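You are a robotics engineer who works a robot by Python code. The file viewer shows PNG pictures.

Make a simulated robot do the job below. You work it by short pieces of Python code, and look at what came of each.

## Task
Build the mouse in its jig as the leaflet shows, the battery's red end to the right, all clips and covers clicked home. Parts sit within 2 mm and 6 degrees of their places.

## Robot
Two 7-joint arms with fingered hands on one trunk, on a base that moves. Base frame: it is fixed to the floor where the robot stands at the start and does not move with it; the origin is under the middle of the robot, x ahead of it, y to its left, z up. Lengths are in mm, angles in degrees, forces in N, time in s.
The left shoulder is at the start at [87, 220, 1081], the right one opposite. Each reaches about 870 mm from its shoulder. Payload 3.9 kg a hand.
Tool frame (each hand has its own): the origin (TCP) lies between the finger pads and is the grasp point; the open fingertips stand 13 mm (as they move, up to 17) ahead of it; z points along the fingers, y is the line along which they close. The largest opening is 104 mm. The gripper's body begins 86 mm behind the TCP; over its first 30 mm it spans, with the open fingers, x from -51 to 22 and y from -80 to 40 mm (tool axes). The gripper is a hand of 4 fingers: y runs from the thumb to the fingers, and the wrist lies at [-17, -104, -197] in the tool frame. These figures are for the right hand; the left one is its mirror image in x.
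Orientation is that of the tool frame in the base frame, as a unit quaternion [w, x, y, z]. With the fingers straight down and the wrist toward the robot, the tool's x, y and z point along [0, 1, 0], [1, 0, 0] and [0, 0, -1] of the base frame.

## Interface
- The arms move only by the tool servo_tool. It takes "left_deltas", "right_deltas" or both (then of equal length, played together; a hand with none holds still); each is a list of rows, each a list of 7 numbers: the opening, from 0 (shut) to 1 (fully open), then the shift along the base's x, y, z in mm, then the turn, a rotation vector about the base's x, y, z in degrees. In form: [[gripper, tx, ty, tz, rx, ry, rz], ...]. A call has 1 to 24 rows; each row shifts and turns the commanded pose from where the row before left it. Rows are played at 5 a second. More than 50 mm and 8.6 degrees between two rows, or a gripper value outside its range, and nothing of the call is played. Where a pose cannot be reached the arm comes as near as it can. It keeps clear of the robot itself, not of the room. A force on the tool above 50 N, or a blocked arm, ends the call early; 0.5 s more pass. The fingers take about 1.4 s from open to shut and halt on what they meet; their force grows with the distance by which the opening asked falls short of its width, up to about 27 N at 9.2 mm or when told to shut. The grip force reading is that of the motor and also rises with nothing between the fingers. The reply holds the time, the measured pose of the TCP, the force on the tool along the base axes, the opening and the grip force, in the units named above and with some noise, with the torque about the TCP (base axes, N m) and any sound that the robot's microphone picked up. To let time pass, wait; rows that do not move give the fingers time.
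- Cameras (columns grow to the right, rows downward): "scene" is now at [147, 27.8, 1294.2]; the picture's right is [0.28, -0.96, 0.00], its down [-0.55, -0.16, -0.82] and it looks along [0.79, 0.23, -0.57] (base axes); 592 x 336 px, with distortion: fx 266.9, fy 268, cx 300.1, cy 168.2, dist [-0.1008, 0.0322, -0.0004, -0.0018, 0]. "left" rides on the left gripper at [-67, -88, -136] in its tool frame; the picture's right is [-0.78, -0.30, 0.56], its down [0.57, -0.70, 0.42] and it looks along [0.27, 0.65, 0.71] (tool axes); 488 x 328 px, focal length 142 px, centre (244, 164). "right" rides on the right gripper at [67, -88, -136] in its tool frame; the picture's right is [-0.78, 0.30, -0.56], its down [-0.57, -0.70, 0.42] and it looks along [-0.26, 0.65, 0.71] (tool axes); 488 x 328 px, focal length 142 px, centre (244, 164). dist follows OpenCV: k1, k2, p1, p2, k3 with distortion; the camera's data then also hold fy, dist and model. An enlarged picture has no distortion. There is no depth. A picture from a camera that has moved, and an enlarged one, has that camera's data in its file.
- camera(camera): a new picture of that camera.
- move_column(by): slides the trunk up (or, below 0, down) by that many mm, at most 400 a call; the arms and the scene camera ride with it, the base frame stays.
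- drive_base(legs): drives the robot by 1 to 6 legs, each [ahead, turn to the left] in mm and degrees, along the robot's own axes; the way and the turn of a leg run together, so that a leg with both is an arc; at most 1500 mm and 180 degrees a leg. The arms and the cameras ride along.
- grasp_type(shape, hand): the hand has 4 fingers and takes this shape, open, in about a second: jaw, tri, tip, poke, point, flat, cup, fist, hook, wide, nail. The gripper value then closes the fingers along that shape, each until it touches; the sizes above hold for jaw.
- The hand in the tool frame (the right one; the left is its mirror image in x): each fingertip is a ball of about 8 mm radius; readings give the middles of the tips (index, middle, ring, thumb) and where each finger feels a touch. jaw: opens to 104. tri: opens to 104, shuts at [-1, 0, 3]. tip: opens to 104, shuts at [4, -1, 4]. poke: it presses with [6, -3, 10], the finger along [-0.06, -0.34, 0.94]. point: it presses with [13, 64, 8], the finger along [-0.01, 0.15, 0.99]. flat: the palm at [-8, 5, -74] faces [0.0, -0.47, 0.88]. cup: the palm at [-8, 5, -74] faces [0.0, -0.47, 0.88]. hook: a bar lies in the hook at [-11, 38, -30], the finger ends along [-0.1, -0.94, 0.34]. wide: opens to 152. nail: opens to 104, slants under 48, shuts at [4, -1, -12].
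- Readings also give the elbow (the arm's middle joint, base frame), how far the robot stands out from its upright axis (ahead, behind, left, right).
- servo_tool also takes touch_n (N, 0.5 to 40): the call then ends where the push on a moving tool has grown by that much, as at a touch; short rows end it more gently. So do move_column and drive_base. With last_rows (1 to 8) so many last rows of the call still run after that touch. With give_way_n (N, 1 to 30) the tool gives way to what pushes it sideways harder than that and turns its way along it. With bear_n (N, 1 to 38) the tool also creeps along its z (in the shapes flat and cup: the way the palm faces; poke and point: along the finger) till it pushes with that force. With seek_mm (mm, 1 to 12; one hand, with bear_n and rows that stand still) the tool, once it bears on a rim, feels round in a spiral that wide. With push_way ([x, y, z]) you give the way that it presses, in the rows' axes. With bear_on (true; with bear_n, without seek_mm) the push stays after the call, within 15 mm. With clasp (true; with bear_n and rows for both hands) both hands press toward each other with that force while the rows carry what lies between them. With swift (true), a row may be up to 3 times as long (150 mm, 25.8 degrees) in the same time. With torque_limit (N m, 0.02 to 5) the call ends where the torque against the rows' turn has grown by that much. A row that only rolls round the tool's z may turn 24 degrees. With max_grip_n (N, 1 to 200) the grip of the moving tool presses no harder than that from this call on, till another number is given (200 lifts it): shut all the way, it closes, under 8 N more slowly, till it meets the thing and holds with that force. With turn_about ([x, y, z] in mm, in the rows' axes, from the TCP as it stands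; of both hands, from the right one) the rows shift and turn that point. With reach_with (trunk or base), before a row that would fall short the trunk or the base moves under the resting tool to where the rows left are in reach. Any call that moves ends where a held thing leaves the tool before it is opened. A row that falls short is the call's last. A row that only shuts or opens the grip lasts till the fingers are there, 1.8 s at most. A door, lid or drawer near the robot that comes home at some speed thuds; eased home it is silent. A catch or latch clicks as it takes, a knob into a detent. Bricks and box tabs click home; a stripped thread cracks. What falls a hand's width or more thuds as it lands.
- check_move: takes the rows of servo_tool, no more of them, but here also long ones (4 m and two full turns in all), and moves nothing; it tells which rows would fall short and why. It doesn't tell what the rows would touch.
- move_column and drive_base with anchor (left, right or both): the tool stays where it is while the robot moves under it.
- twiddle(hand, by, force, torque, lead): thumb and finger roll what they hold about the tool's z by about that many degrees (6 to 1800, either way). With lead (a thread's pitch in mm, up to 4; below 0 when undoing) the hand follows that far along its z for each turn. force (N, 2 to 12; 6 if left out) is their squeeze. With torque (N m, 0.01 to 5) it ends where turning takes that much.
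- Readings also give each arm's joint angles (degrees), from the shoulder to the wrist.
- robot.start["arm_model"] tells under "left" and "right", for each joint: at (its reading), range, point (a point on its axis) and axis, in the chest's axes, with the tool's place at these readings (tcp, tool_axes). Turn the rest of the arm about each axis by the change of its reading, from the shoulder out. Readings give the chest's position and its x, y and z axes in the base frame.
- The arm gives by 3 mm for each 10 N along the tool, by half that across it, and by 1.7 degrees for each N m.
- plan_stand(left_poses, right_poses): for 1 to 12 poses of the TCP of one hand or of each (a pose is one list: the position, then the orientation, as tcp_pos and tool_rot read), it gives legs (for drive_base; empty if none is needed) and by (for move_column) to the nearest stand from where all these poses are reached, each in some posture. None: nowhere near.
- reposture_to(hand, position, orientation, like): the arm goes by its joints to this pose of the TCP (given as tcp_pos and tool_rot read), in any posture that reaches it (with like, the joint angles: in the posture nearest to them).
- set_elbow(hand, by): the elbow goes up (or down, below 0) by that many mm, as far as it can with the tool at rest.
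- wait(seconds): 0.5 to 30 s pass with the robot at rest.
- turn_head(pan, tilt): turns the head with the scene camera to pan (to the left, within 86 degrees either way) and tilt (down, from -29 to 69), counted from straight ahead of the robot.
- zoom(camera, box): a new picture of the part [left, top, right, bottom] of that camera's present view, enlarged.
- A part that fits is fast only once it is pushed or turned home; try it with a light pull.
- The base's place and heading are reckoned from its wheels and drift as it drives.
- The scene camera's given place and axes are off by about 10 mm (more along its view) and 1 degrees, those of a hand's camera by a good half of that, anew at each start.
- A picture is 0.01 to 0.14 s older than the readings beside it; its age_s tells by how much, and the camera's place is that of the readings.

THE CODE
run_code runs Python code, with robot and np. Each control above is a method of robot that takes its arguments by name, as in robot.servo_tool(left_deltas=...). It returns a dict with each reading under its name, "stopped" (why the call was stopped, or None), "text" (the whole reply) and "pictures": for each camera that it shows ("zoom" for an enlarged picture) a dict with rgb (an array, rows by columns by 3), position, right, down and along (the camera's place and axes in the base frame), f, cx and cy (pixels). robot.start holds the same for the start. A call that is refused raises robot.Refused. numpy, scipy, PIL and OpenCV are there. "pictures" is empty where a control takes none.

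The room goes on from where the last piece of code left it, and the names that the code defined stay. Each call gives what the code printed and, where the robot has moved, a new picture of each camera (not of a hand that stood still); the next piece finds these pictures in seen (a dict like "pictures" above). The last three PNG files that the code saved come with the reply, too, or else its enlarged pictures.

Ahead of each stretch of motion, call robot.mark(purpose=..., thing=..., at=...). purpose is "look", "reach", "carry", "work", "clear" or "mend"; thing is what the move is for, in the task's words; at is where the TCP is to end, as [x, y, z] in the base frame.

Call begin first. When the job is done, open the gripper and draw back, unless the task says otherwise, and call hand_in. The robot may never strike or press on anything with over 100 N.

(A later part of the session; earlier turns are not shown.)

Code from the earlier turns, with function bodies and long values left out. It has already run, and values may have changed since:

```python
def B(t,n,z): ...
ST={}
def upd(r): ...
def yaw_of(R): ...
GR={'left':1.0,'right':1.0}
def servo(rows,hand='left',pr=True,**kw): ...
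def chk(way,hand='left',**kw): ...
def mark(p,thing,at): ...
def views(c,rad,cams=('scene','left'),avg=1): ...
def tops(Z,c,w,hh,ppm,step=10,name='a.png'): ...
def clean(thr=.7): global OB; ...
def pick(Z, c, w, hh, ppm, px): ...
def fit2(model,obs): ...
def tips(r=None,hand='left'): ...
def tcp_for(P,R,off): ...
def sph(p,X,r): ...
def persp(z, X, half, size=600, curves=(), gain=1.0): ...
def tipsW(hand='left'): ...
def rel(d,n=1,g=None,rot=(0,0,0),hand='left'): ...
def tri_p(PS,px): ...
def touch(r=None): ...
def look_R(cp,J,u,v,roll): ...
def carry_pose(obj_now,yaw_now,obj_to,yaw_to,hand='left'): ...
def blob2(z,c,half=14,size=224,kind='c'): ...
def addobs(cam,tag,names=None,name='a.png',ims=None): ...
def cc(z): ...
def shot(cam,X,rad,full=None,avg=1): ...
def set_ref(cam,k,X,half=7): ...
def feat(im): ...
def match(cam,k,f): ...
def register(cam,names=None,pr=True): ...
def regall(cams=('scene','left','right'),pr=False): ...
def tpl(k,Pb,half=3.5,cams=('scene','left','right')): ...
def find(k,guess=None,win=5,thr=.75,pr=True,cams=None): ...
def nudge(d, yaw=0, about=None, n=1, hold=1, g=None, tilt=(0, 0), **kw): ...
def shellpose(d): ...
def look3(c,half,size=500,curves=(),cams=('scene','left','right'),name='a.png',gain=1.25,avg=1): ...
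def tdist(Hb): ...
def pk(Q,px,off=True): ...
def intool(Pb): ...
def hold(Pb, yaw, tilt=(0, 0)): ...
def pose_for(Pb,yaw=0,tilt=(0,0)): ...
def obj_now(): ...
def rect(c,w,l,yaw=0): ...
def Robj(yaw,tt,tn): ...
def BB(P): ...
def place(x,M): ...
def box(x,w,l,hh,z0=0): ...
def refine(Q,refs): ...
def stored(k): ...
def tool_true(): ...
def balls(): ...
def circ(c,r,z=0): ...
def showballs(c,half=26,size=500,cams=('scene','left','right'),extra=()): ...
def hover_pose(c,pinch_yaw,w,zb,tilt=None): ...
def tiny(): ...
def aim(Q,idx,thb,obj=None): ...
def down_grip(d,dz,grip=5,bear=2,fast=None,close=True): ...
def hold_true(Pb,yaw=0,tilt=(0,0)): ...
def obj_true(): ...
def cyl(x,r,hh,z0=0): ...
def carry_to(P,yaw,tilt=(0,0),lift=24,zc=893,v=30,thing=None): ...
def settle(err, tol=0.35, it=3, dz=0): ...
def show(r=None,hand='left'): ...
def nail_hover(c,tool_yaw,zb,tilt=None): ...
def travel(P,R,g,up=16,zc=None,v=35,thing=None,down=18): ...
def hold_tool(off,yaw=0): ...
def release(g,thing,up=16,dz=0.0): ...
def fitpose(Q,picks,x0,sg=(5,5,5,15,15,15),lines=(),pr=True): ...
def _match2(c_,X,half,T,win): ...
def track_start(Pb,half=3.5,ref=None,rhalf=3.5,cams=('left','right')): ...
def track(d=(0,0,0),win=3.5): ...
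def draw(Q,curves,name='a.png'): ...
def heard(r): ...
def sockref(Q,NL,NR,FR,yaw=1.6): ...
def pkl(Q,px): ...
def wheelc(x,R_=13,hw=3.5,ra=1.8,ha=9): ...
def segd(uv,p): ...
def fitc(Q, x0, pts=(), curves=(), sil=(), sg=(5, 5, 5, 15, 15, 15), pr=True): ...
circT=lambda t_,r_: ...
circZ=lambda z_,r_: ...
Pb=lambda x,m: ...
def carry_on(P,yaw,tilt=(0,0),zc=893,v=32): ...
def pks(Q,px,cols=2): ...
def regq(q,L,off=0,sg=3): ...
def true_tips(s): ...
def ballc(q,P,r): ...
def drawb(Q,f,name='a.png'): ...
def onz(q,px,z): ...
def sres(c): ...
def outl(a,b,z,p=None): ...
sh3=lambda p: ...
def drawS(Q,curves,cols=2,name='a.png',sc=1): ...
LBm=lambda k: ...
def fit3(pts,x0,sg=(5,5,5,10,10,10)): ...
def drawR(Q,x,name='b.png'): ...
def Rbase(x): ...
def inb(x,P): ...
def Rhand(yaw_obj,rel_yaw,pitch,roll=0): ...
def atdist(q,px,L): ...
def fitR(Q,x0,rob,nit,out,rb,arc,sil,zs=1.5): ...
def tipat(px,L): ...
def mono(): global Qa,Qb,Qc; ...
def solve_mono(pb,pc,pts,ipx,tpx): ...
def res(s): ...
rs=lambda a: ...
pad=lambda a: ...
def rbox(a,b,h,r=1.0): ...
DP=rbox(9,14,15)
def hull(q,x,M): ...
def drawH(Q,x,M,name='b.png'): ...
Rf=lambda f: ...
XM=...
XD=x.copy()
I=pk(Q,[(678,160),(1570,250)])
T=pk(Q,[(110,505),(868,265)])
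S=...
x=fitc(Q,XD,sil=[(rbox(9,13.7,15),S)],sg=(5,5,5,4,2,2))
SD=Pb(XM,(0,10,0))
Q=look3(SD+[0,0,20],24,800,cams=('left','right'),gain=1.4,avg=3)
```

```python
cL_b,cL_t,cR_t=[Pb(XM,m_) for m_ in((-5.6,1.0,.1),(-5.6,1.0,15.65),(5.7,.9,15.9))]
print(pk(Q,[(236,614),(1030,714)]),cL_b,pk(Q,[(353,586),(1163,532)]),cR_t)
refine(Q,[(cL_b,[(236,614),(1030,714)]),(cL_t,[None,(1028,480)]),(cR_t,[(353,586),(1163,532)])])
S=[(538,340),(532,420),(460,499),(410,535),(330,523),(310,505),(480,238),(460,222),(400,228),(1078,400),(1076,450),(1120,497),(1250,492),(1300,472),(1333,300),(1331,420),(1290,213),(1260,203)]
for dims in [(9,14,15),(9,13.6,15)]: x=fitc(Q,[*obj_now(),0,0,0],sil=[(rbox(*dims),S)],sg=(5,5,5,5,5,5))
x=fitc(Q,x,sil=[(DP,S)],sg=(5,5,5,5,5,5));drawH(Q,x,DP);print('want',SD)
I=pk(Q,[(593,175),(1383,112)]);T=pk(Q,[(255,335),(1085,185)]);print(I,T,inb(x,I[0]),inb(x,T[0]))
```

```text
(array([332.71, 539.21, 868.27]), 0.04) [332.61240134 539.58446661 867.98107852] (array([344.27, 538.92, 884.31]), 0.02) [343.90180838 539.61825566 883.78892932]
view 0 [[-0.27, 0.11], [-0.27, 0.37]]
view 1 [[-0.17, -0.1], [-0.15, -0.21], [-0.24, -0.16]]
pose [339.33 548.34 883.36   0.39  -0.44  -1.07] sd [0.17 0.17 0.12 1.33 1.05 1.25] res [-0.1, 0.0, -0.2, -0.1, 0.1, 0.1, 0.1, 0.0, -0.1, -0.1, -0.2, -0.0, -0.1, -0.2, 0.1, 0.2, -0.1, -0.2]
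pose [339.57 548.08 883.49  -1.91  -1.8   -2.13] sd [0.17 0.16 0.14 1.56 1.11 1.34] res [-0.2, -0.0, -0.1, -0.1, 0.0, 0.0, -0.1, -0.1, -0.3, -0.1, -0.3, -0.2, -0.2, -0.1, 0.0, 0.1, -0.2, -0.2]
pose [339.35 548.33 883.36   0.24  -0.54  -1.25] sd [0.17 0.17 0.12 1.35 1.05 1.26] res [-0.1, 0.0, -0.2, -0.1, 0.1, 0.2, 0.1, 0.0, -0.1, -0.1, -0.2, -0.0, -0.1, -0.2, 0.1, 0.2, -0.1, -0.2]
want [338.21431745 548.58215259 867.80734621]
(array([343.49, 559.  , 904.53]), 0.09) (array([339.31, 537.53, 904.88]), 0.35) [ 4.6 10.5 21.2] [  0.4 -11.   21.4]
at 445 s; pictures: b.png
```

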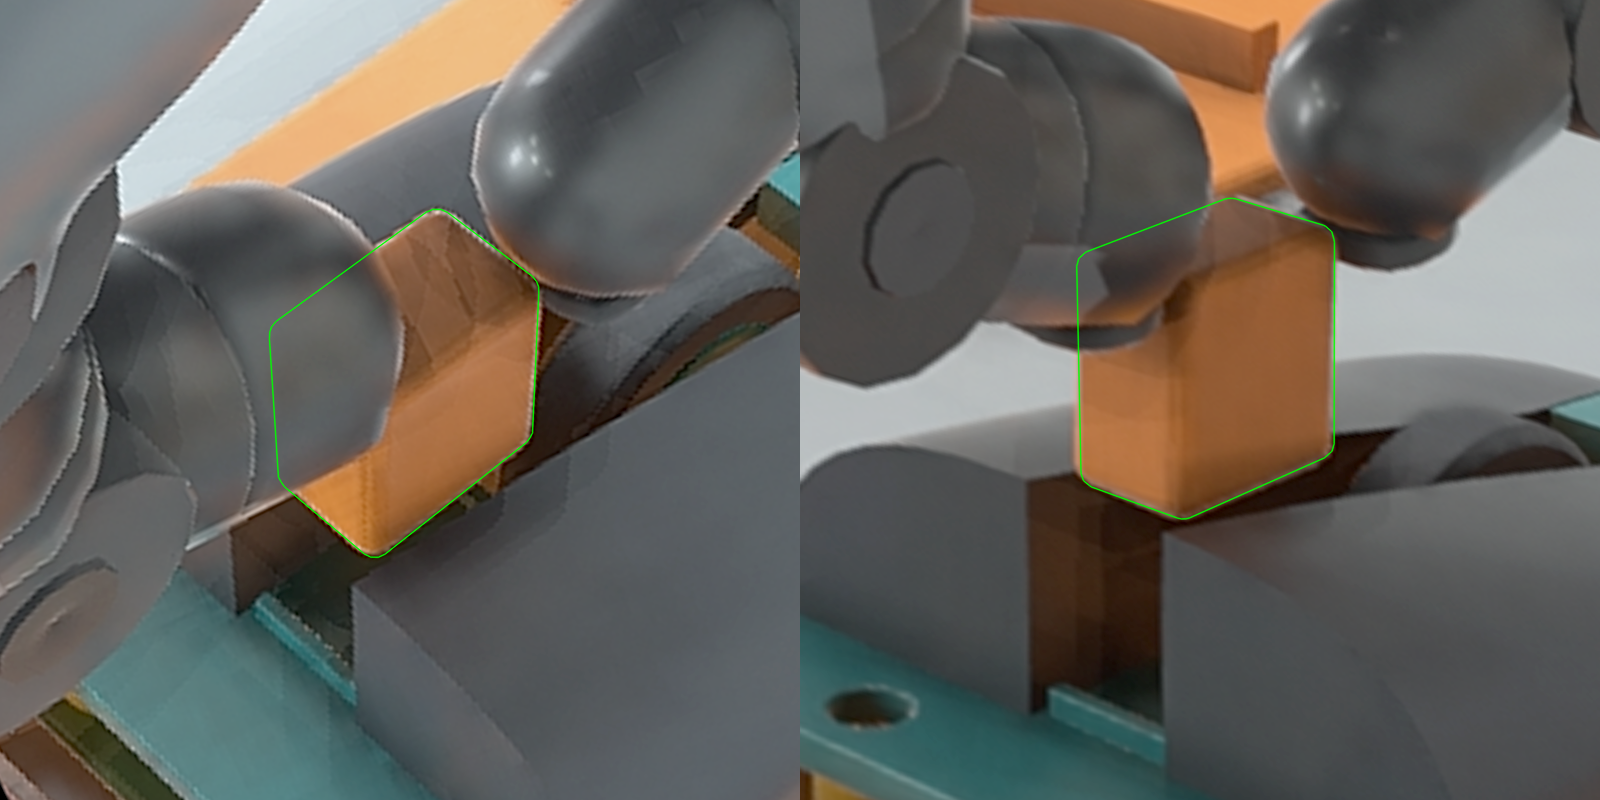

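```python
print('rib',inb(XM,pk(Q,[(256,597),(1051,688)])[0]))
mark('work','DPI button',ST['left'][0]-[0,0,15.5])
r=servo(rel((-1.05,.25,-.3),1)+rel((0,0,0),1)+rel((0,0,-10.5),4),touch_n=2);r=servo(rel((0,0,0),1)) if not r['stopped'] else r;touch()
regall(('right',));register('left',['jFL','jFR','jNL','jNR','tNR','tFR'])
Q=look3(SD+[0,0,14],20,800,cams=('left','right'),gain=1.5,avg=3)
```

```text
rib [-5.1  2.3  1.5]
t447.0 tcp [338.1 551.9 881.6] yaw 9.0 tilt [ 0.3 -0.2] F [0.5 0.1 0. ] w 7.0 g 4.7 cz 1271.3  
t447.3 tcp [338.1 551.7 881.7] yaw 9.0 tilt [ 0.3 -0.2] F [ 0.8 -1.3  0.5] w 7.0 g 4.7 cz 1271.3  
['left_mean force: [-0.3, -0.65, -0.26]', 'left_touch: [[-3.0, 4.0, -5.6], -, -, [0.4, -8.5, -4.0]]']
left ['jFR', 'jNL', 'jNR'] max res 0.04 d [ 0.01 -0.02  0.02 -3.2  -0.74  2.1 ]
at 447 s; pictures: scene, left, a.png
```

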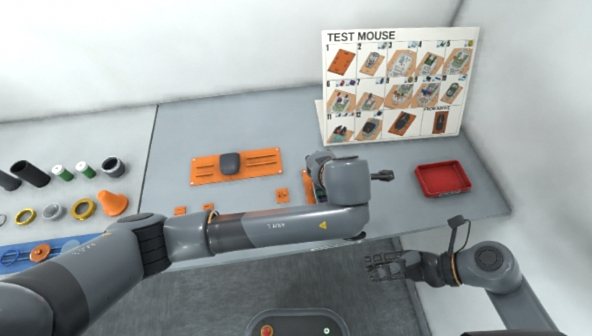

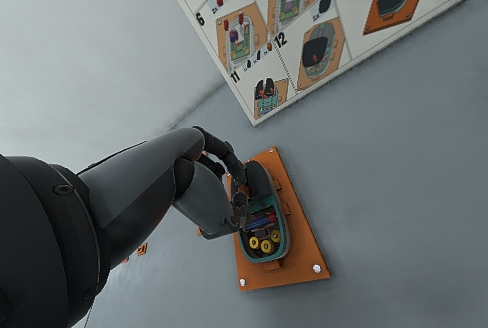

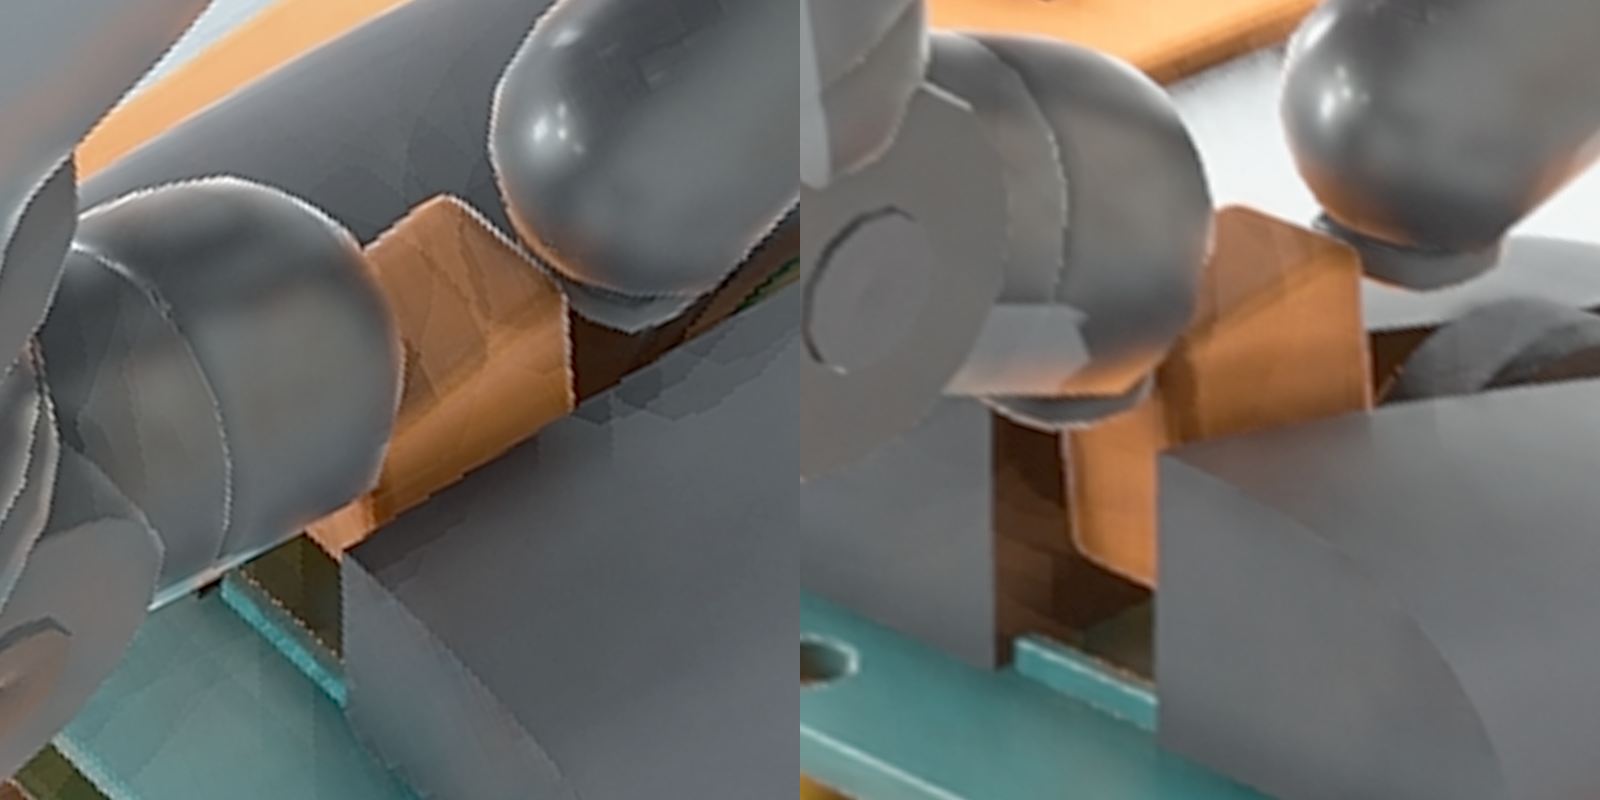

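```python
refine(Q,[(cL_b,[(198,599),(996,670)]),(cR_t,[(342,552),(1159,453)])])
S=[(569,320),(574,400),(510,238),(480,214),(400,222),(320,545),(335,558),(1064,440),(1074,520),(1110,570),(1145,585),(1362,290),(1369,390),(1300,227),(1265,212)]
x=fitc(Q,x+[-1,.3,-10.8,0,0,0],sil=[(DP,S)],sg=(5,5,5,5,8,8));drawH(Q,x,DP);print('want',SD,'top',Pb(x,(0,0,15)))
I=pk(Q,[(634,152),(1425,103)]);T=pk(Q,[(225,357),(1055,205)]);print(I,T,inb(XM,I[0]),inb(XM,T[0]))
```

```text
view 0 [[-0.28, 0.31], [-0.24, 0.37]]
view 1 [[-0.09, -0.08], [-0.05, 0.01]]
pose [338.13 550.99 873.53  -2.07   6.01  -0.86] sd [0.24 0.15 0.13 1.89 0.84 1.5 ] res [-0.2, -0.1, 0.0, 0.0, -0.0, -0.0, 0.0, -0.1, -0.0, -0.0, -0.0, 0.0, 0.1, 0.0, -0.1]
want [338.21431745 548.58215259 867.80734621] top [337.90552772 549.41572531 888.44205348]
(array([342.8 , 560.08, 895.62]), 0.09) (array([338.92, 537.49, 895.95]), 0.19) [ 4.6 21.3 27.9] [ 0.7 -1.3 28. ]
at 447 s; pictures: b.png
```

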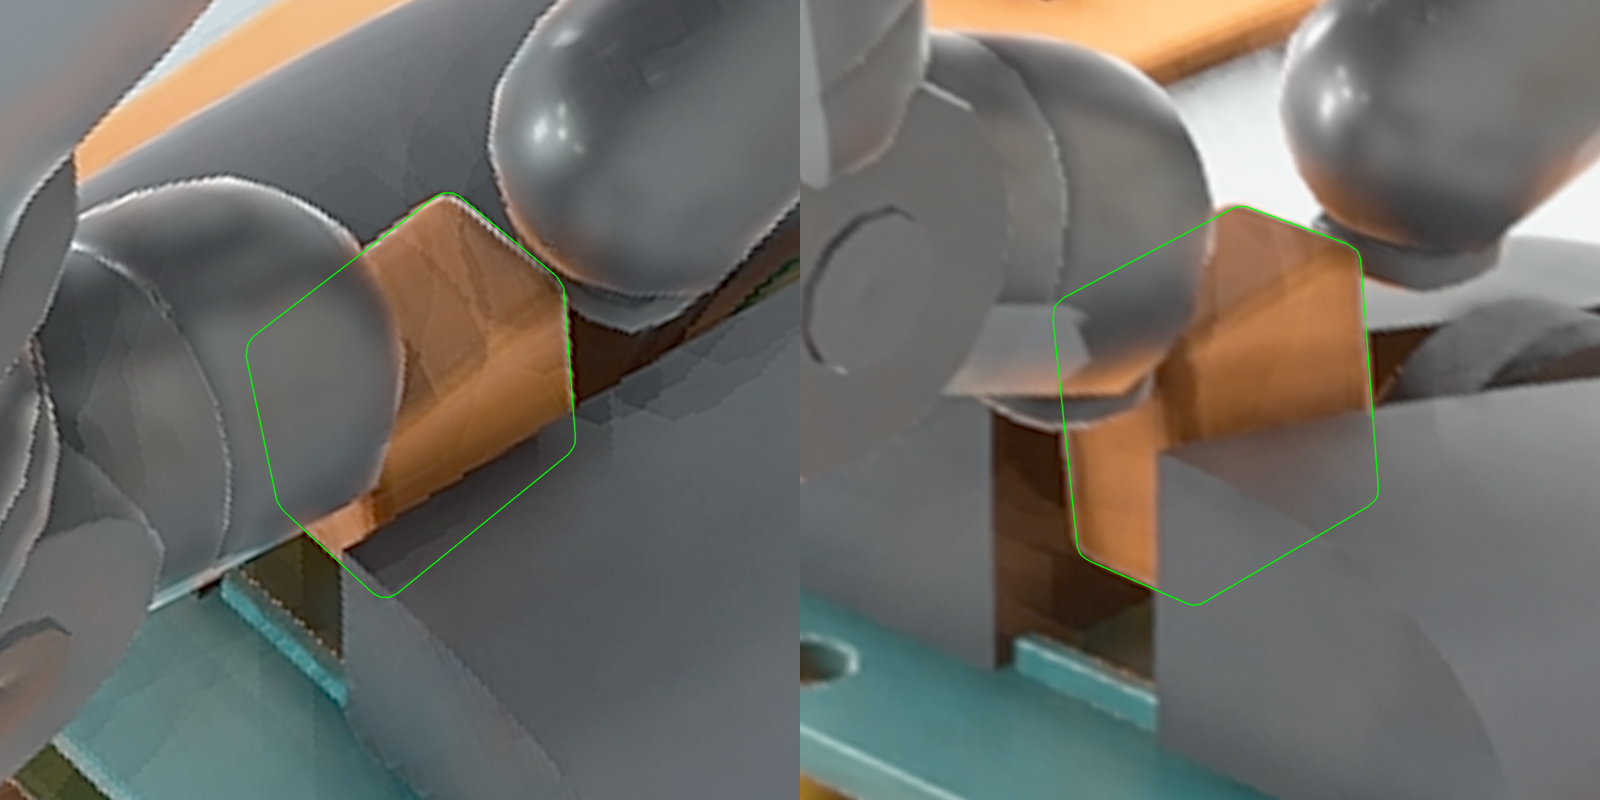

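```python
r=nudge((-0.35,-2.3,-1.8),tilt=(-5,0),about=tuple(x[:3]),n=3,hold=1);touch()
regall(('right',));register('left',['jFL','jFR','jNL','jNR','tNR','tFR'])
Q=look3(SD+[0,0,12],20,800,cams=('left','right'),gain=1.5,avg=3)
```

```text
t448.2 tcp [337.3 549.3 880.7] yaw 9.0 tilt [ 0.  -4.9] F [0.1 0.  0.3] w 6.0 g 5.7 cz 1271.3  
   asked [-0.35 -1.59 -1.89] read [-0.83 -2.42 -1.  ]
['left_touch: [[-1.8, 5.5, -4.4], -, -, [-1.1, -8.1, -4.2]]']
left ['jFR', 'jNL', 'jNR'] max res 0.04 d [ 0.04 -0.01  0.05 -2.56 -0.64  1.99]
at 448 s; pictures: scene, left, a.png
```

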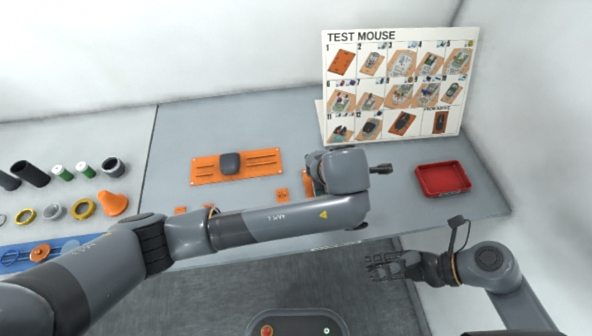

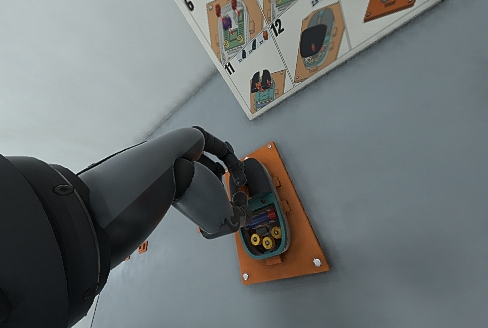

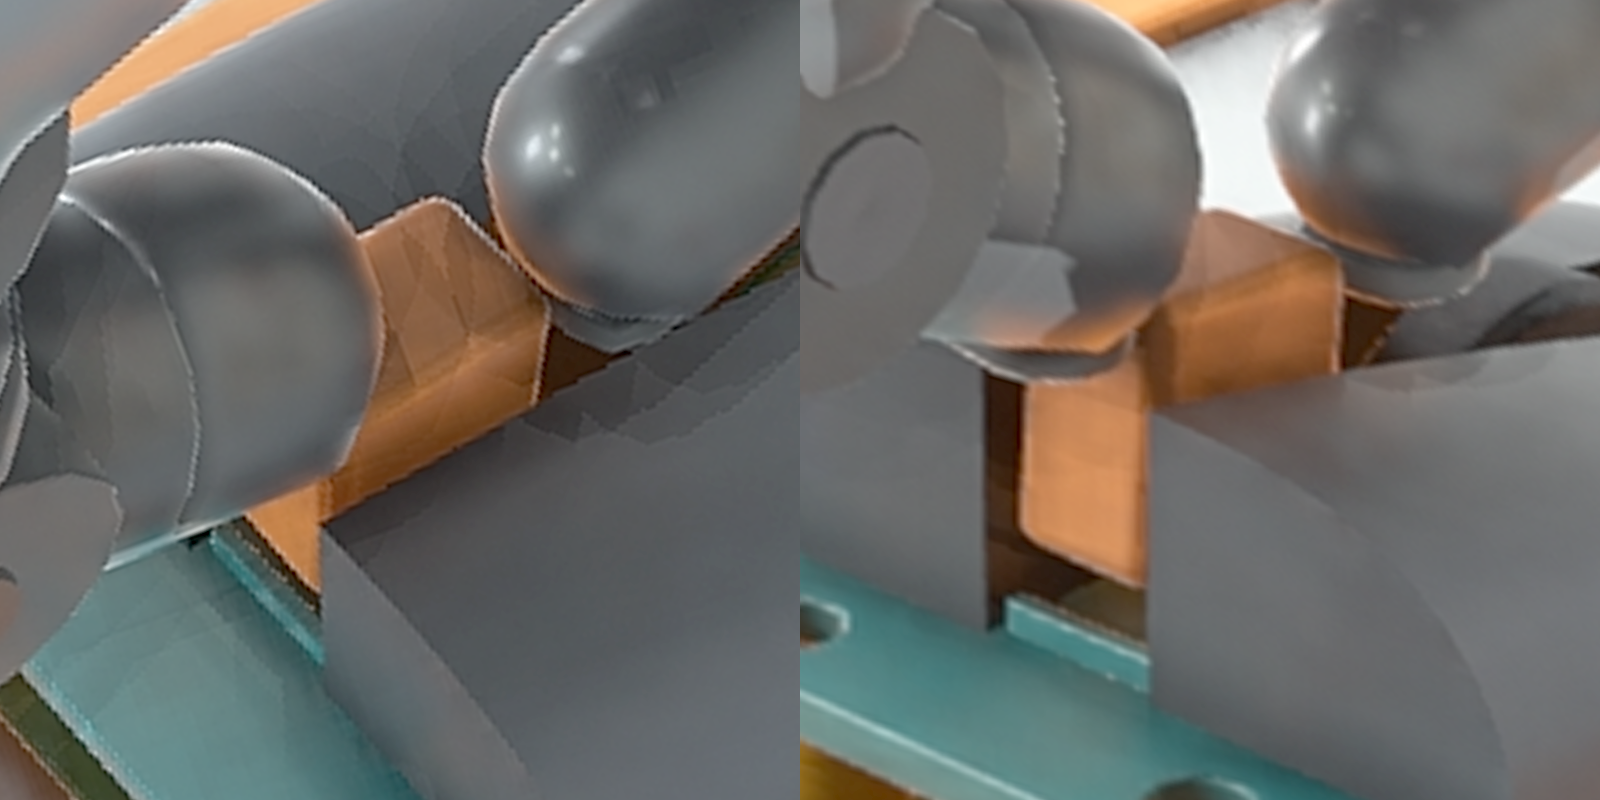

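```python
refine(Q,[(cR_t,[(322,523),(1150,411)]),(cL_b,[None,(988,631)])])
S=[(547,330),(539,390),(500,240),(465,212),(395,215),(270,542),(305,581),(1025,400),(1021,500),(1060,556),(1120,581),(1343,290),(1339,360),(1280,228),(1245,214)]
x=fitc(Q,x+[-.3,-2.3,-1.8,0,-5,0],sil=[(DP,S)],sg=(5,5,5,5,8,8));drawH(Q,x,DP);print('want',SD,'top',Pb(x,(0,0,15)))
I=pk(Q,[(627,172),(1412,118)]);T=pk(Q,[(205,322),(1040,160)]);print(inb(XM,I[0]),inb(XM,T[0]))
```

```text
view 0 [[-0.41, -0.21]]
view 1 [[-0.47, -0.27], [-0.44, -0.24]]
pose [337.72 547.83 872.28  -2.3   -3.79   0.71] sd [0.23 0.15 0.12 1.76 0.92 1.43] res [0.0, -0.0, -0.1, 0.2, -0.1, -0.0, 0.0, -0.1, -0.0, -0.2, -0.0, -0.1, -0.2, -0.1, -0.0]
want [338.21431745 548.58215259 867.80734621] top [337.90911242 548.82067855 887.2423242 ]
[ 4.1 21.3 24.7] [ 0.3 -1.2 28.1]
at 448 s; pictures: b.png
```

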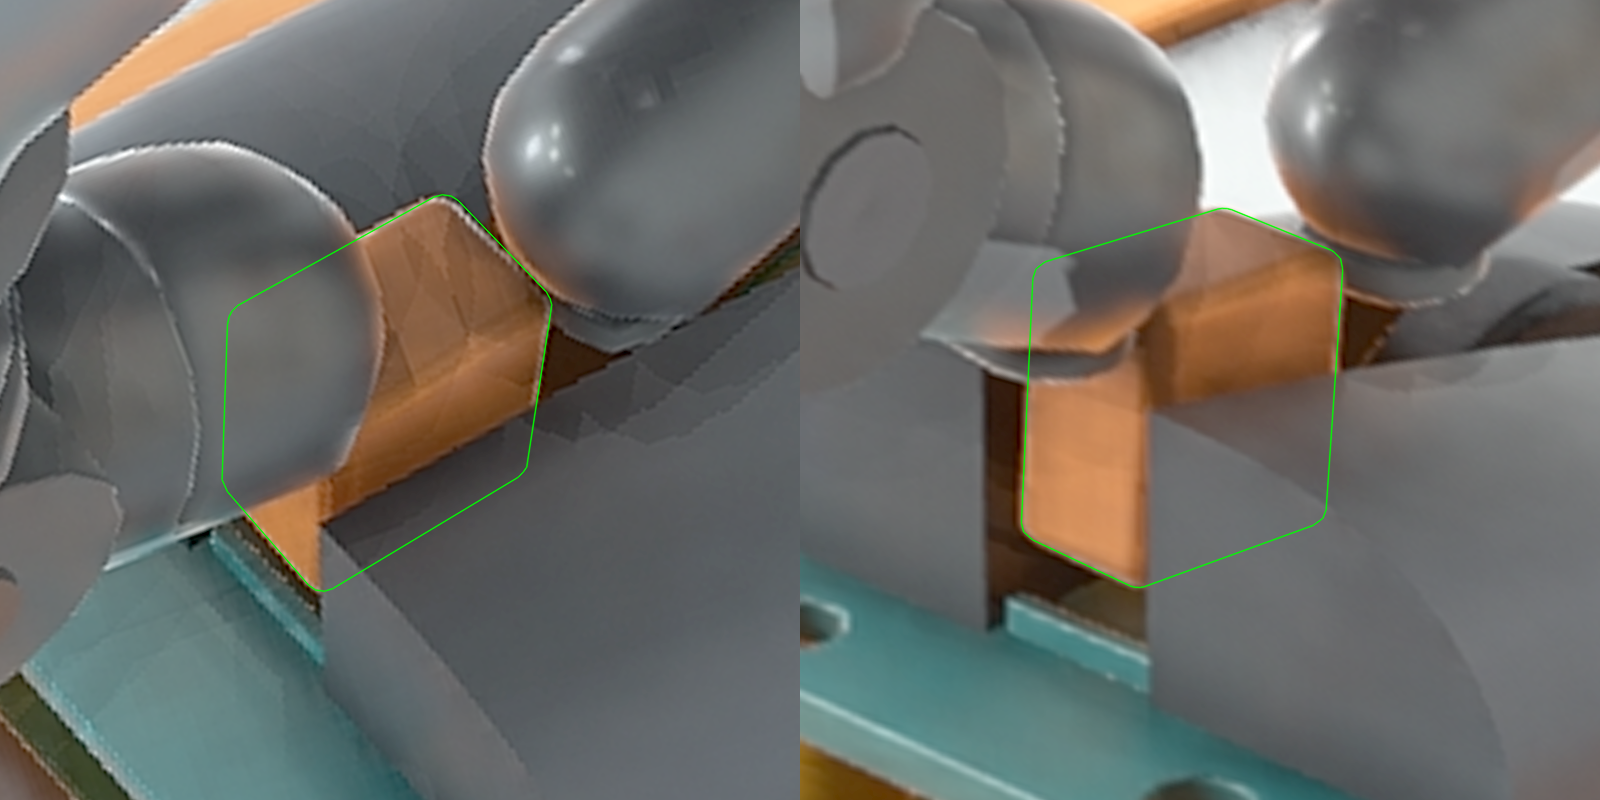

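```python
import inspect
print(GR, {k:(v if np.size(v)<8 else '...') for k,v in ST['left'].items()} if isinstance(ST,dict) and 'left' in ST else ST.keys())
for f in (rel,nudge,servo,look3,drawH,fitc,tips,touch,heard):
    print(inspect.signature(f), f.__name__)
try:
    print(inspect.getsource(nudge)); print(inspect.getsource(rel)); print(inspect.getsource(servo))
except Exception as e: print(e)
print(x, SD, XM)
```

```text
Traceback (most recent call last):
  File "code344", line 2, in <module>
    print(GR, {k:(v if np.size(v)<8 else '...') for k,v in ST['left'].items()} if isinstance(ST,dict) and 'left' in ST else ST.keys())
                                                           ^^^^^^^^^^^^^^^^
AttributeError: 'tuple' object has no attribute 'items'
at 448 s; pictures: none, as the robot has not moved
```

```python
import inspect
regall(('right',))
Q=look3((338,548.5,880),22,size=560)
print(tips())
print(Q.keys() if isinstance(Q,dict) else len(Q))
```

```text
tool idx [ -7.4   8.4 -10.6] thb [ -0.5 -13.6 -12.3] | idx [343.3 559.6 890.5] thb [339.9 537.  894.1] mid [341.6  548.32 892.28] pinch yaw -8.6
[[343.29786195 559.60841184 890.45929011]
 [326.11314448 549.72775381 936.16233249]
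 [307.94300611 544.8660294  943.70021731]
 [339.8941347  537.03142806 894.0917059 ]]
3
at 448 s; pictures: a.png
```

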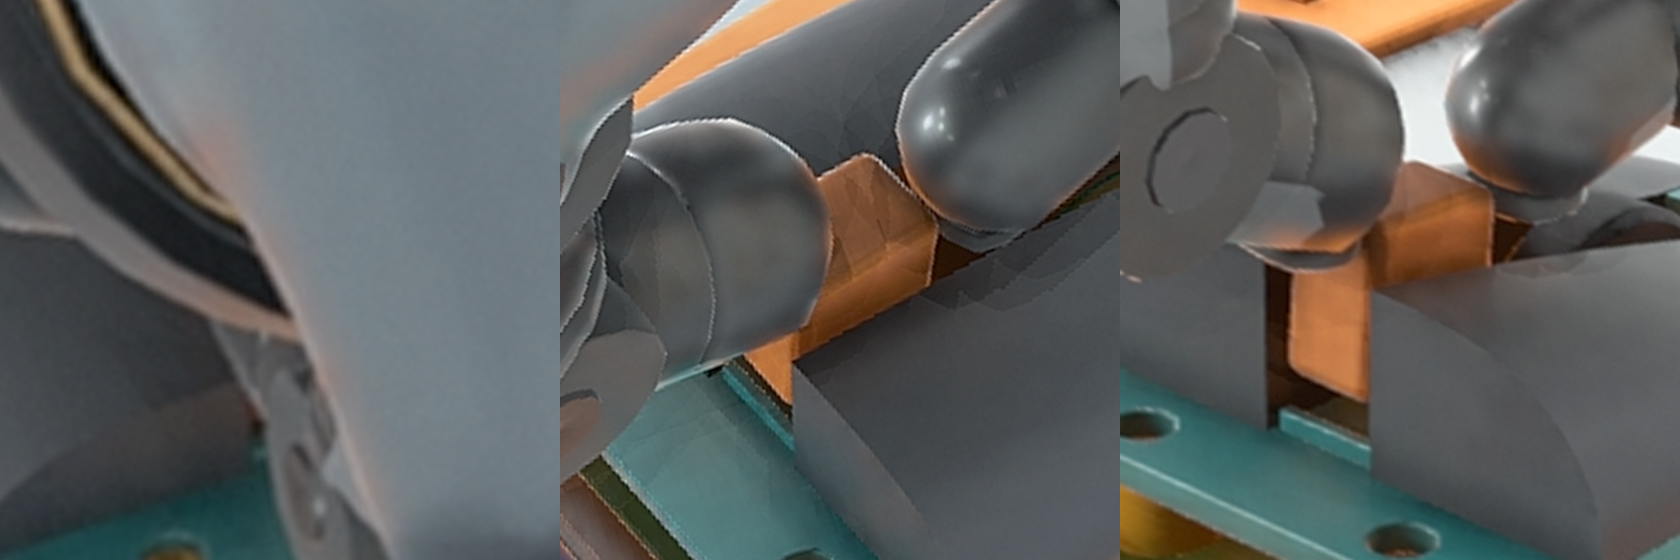

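```python
et=B(1,0,0)-B(0,0,0); en=B(0,1,0)-B(0,0,0); ez=np.array([0,0,1.])
def row(g,d=(0,0,0),r=(0,0,0)):
    dd=et*d[0]+en*d[1]+ez*d[2]; rr=et*r[0]+en*r[1]+ez*r[2]
    return [float(g)]+[float(v) for v in dd]+[float(v) for v in rr]
mark('carry','DPI button',(337.6,549.6,876.2)) if False else robot.mark(purpose='carry',thing='DPI button',at=[float(v) for v in B(337.6,549.6,876.2)])
rows=[row(0,(0.15,0.15,-0.5),(1.4,0,0.5)),row(0,(0.15,0.15,-0.7),(1.4,0,0.5))]+[row(0,(0,0,-0.8))]*5+[row(0)]
r=servo(rows,touch_n=3)
print(r['text'][:900]); 
Q=look3((338,548.5,878),22,size=560); tips()
```

```text
t450.3 tcp [337.9 550.5 878. ] yaw 9.6 tilt [ 0.3 -2.1] F [-0.2 -0.1  1. ] w 6.0 g 4.8 cz 1271.2 STOP stopped in row 8 (left hand): the force on the tool changed by as much as w 
t: 450.3
left_tcp_pos: [639.6, 90.1, 878.0]
left_tool_rot: [-0.007, 0.349, 0.937, -0.017]
left_force: [-0.2, 0.1, 1.0]
left_moment: [-0.02, -0.01, 0.02]
left_width: 6.0
left_grasp_force: 4.8
left_shape: nail
left_fingertips: [[-7.4, 8.4, -10.6], [11.7, -2.5, -55.3], [30.5, -5.1, -62.4], [-1.0, -14.4, -13.0]]
left_touch: [[-3.9, 4.7, -4.6], -, -, [-1.8, -7.9, -4.1]]
left_joint angles: [35.7, 12.2, -72.1, 98.6, 2.3, -100.4, 97.0]
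left_elbow: [304.1, 255.4, 1042.1]
right_tcp_pos: [512.9, -91.5, 869.8]
right_tool_rot: [-0.638, 0.667, 0.372, -0.098]
right_force: [-0.7, -0.3, 0.6]
right_moment: [0.01, -0.01, 0.0]
right_width: 103.5
right_grasp_force: 0.1
right_shape: jaw
right_fingertips: [[12.2, 59.6, 3.5], [-11.1, 60.1, 4.0], [-35.3, 59.9, -0.5], [0.3, -60.6, 0.9]]
right_joint angles: [-41.5, 33.6, 2.5, 113.5, -98.0, 70.9, -126.2]
right_elbow: [308.0, -449.9, 1082.4]
left joints allow a turn
tool idx [ -7.4   8.4 -10.6] thb [ -1.  -14.4 -13. ] | idx [343.7 560.4 888.3] thb [341.2 536.9 891.5] mid [342.47 548.66 889.9 ] pinch yaw -6.2
at 450 s; pictures: scene, left, a.png
```

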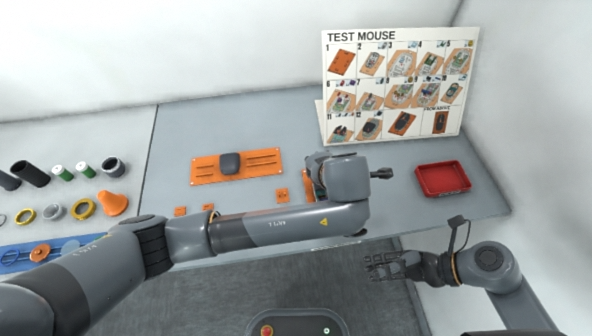

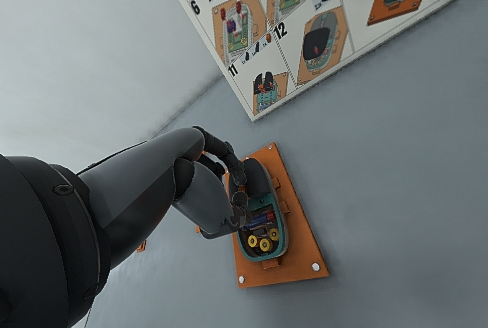

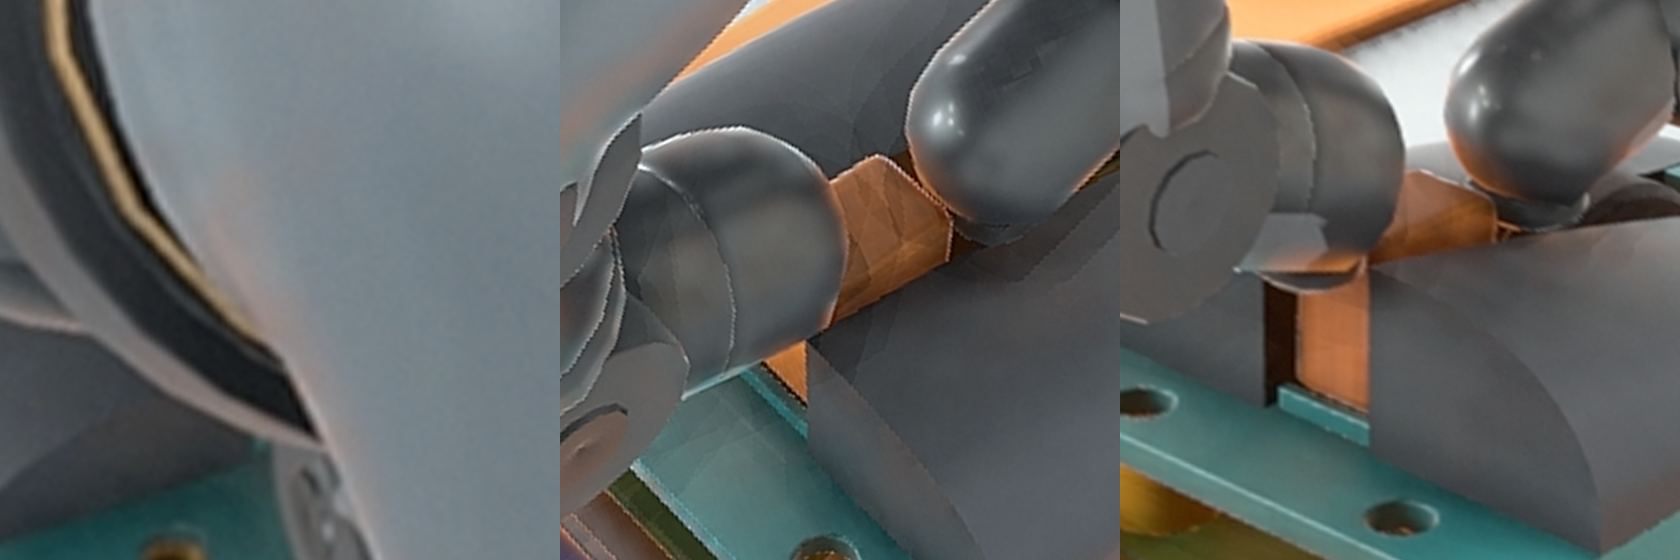

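```python
print(r['stopped']); print(r['text'][900:]); print(heard(r))
Q=look3((338,547.5,876),16,size=700,cams=('left','right'))
xs=np.array([338.2,548.5,869.5,0,0,0])
drawH(Q,xs,DP)
```

```text
stopped in row 8 (left hand): the force on the tool changed by as much as was asked; the commanded pose now lies on the row's line, as far along as the tool got
 about the tool's z of: [270.0, -30.0]
trunk travel left (down, up): [-723.0, 217.0]
robot x, y, heading: [206.4, -85.7, 31.5]
stands out: [517.0, 243.0, 303.0, 446.0]
chest position: [205.9, -81.9, 1271.2]
chest axes: [[0.8552, 0.5183, -0.0001], [-0.5183, 0.8552, 0.0001], [0.0001, 0.0, 1.0]]
head pan, tilt: [-0.1, 57.1]
stopped in row 8 (left hand): the force on the tool changed by as much as was asked; the commanded pose now lies on the row's line, as far along as the tool got
HEARD: []
None
at 450 s; pictures: a.png, b.png
```

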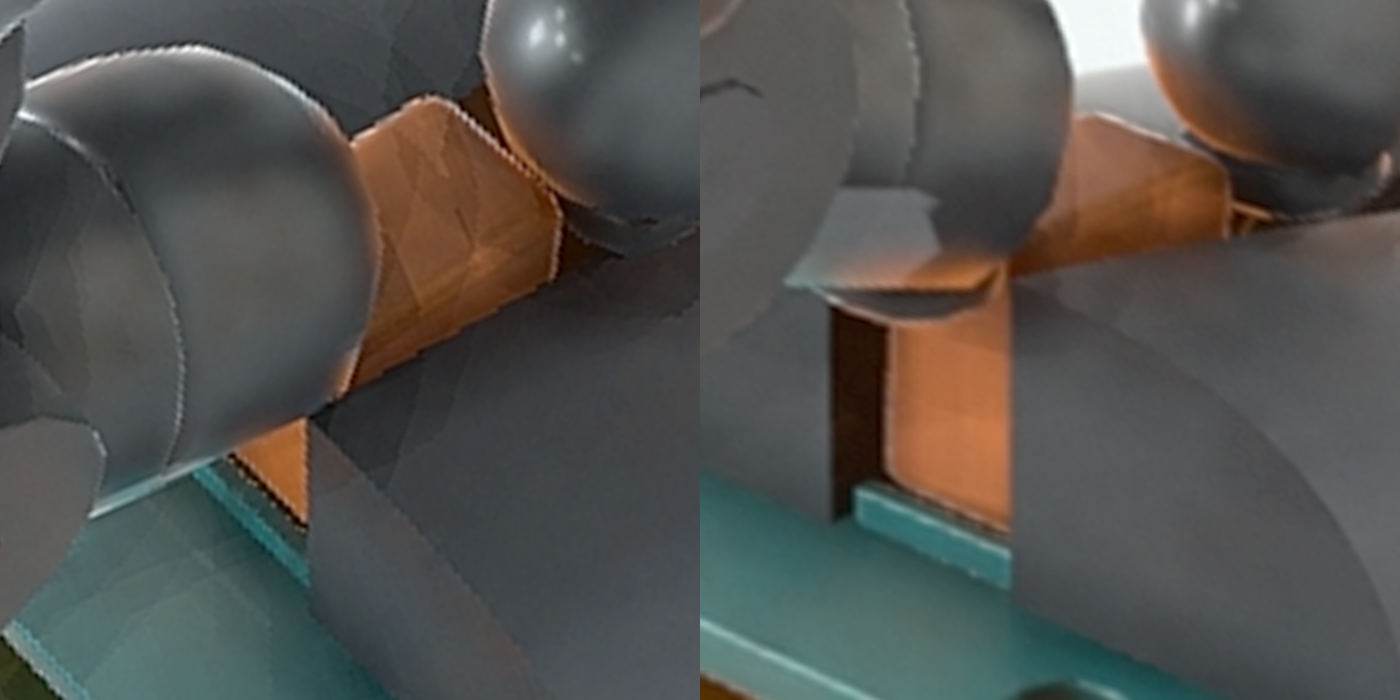

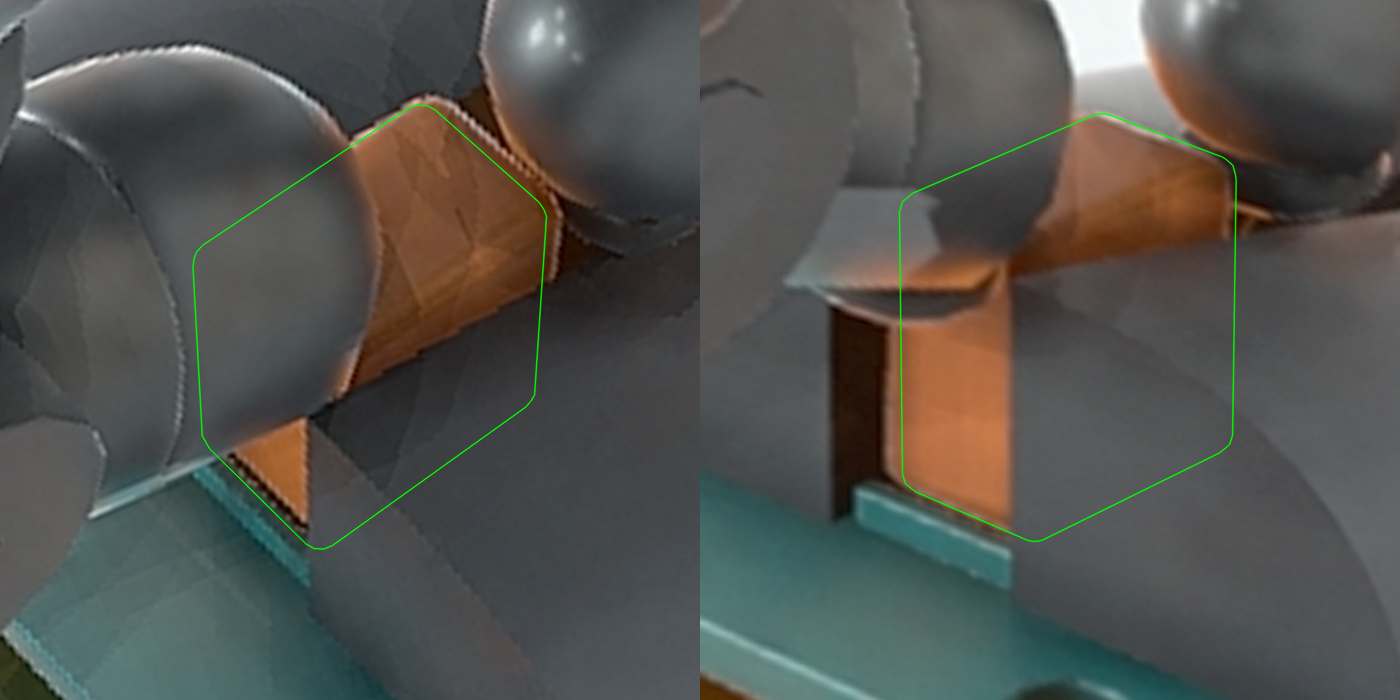

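```python
robot.mark(purpose='carry',thing='DPI button',at=[float(v) for v in B(337.9,550.5,879)])
r=servo([row(0.10),row(0.12),row(0.12),row(0.12,(0,0,1.0))])
GR['left']=0.12
heard(r)
Q=look3((338,548,876),18,size=700,cams=('left','right'))
xs=np.array([338.2,548.5,867.9,0,0,0])
drawH(Q,xs,DP); tips()
```

```text
t452.0 tcp [336.6 551.3 878.8] yaw 9.6 tilt [ 0.3 -2.1] F [ 0.  -0.1 -0.4] w 14.2 g 0.1 cz 1271.3  
HEARD: []
tool idx [ -7.8  13.8 -12.2] thb [ -0.6 -14.9 -13.6] | idx [341.9 566.6 890.5] thb [339.6 537.2 892.9] mid [340.78 551.92 891.71] pinch yaw -4.5
at 452 s; pictures: scene, left, a.png, b.png
```

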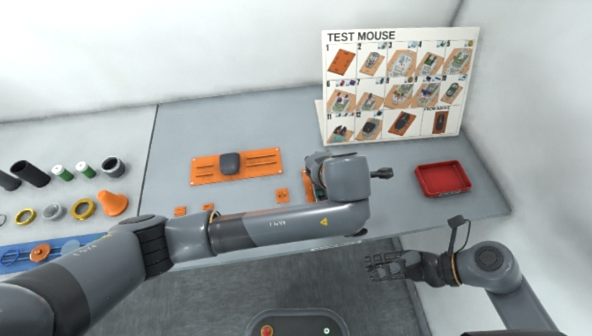

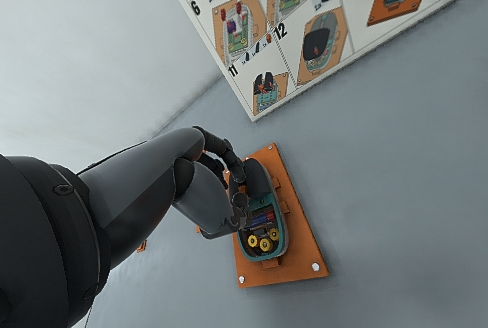

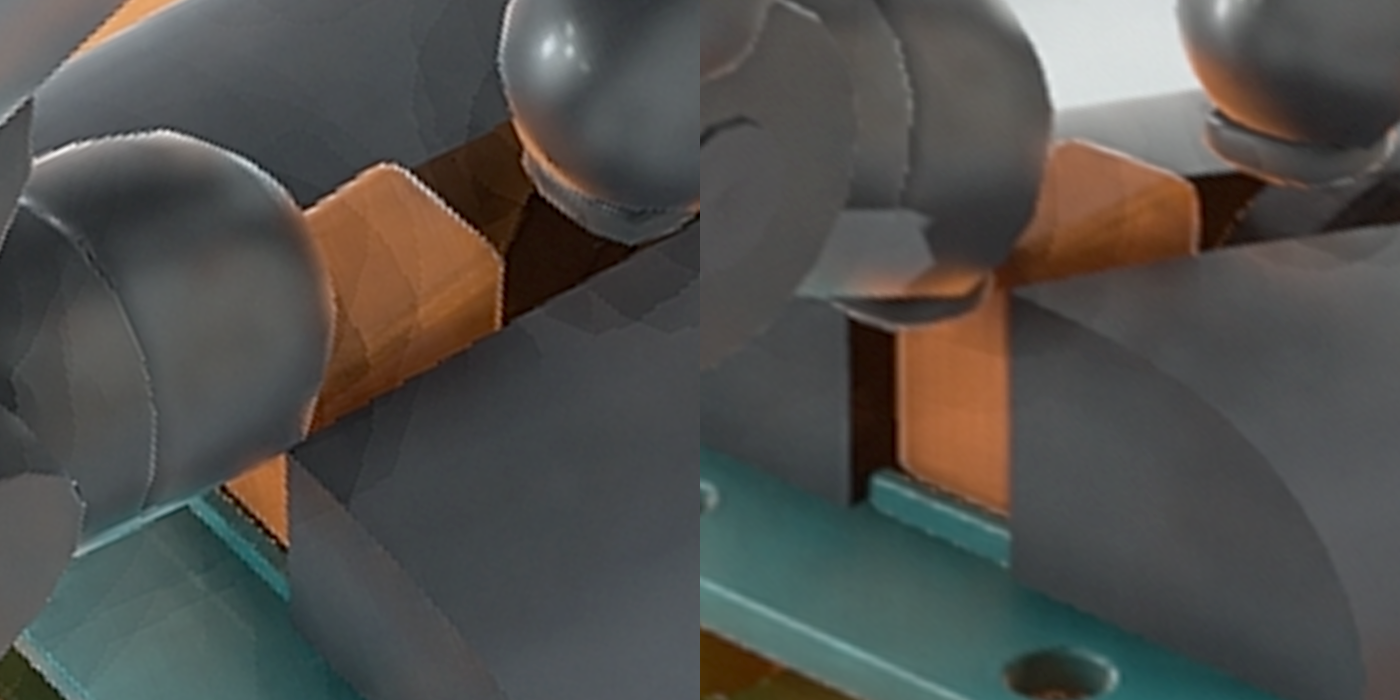

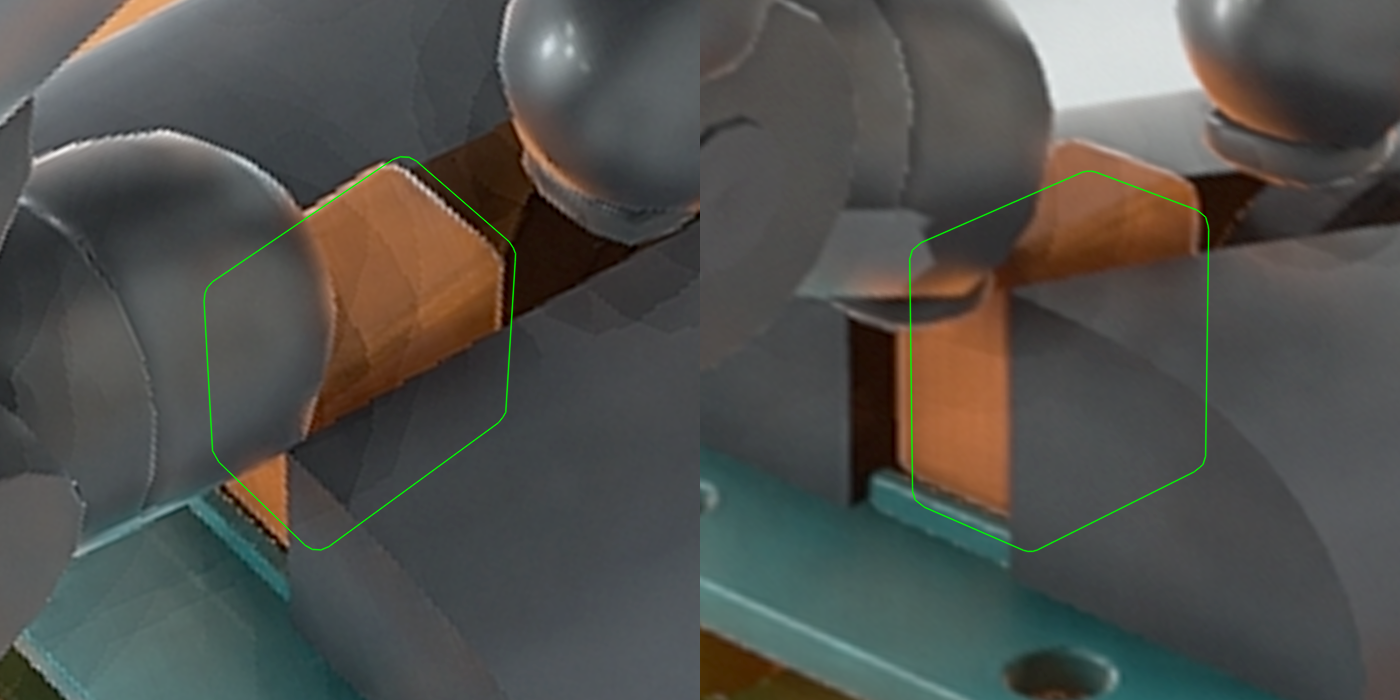

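```python
robot.mark(purpose='work',thing='DPI button',at=[float(v) for v in B(334,537,878)])
g=0.12
r=servo([row(g,(0,-0.7,2.5)),row(g,(-0.6,-4.5,1.2)),row(g,(-1.2,-5.8,0)),row(g,(-0.7,-3,-0.4)),row(g)])
Q=look3((338,548,880),20,size=700,cams=('left','right'))
tips()
```

```text
t453.2 tcp [334.  535.8 881.8] yaw 9.7 tilt [ 0.3 -2.1] F [ 0.3 -0.3  0. ] w 13.8 g 0.1 cz 1271.3  
tool idx [ -7.8  13.8 -12.2] thb [ -0.6 -14.9 -13.6] | idx [339.3 551.1 893.5] thb [337.1 521.7 895.9] mid [338.2  536.41 894.71] pinch yaw -4.4
at 453 s; pictures: scene, left, a.png
```

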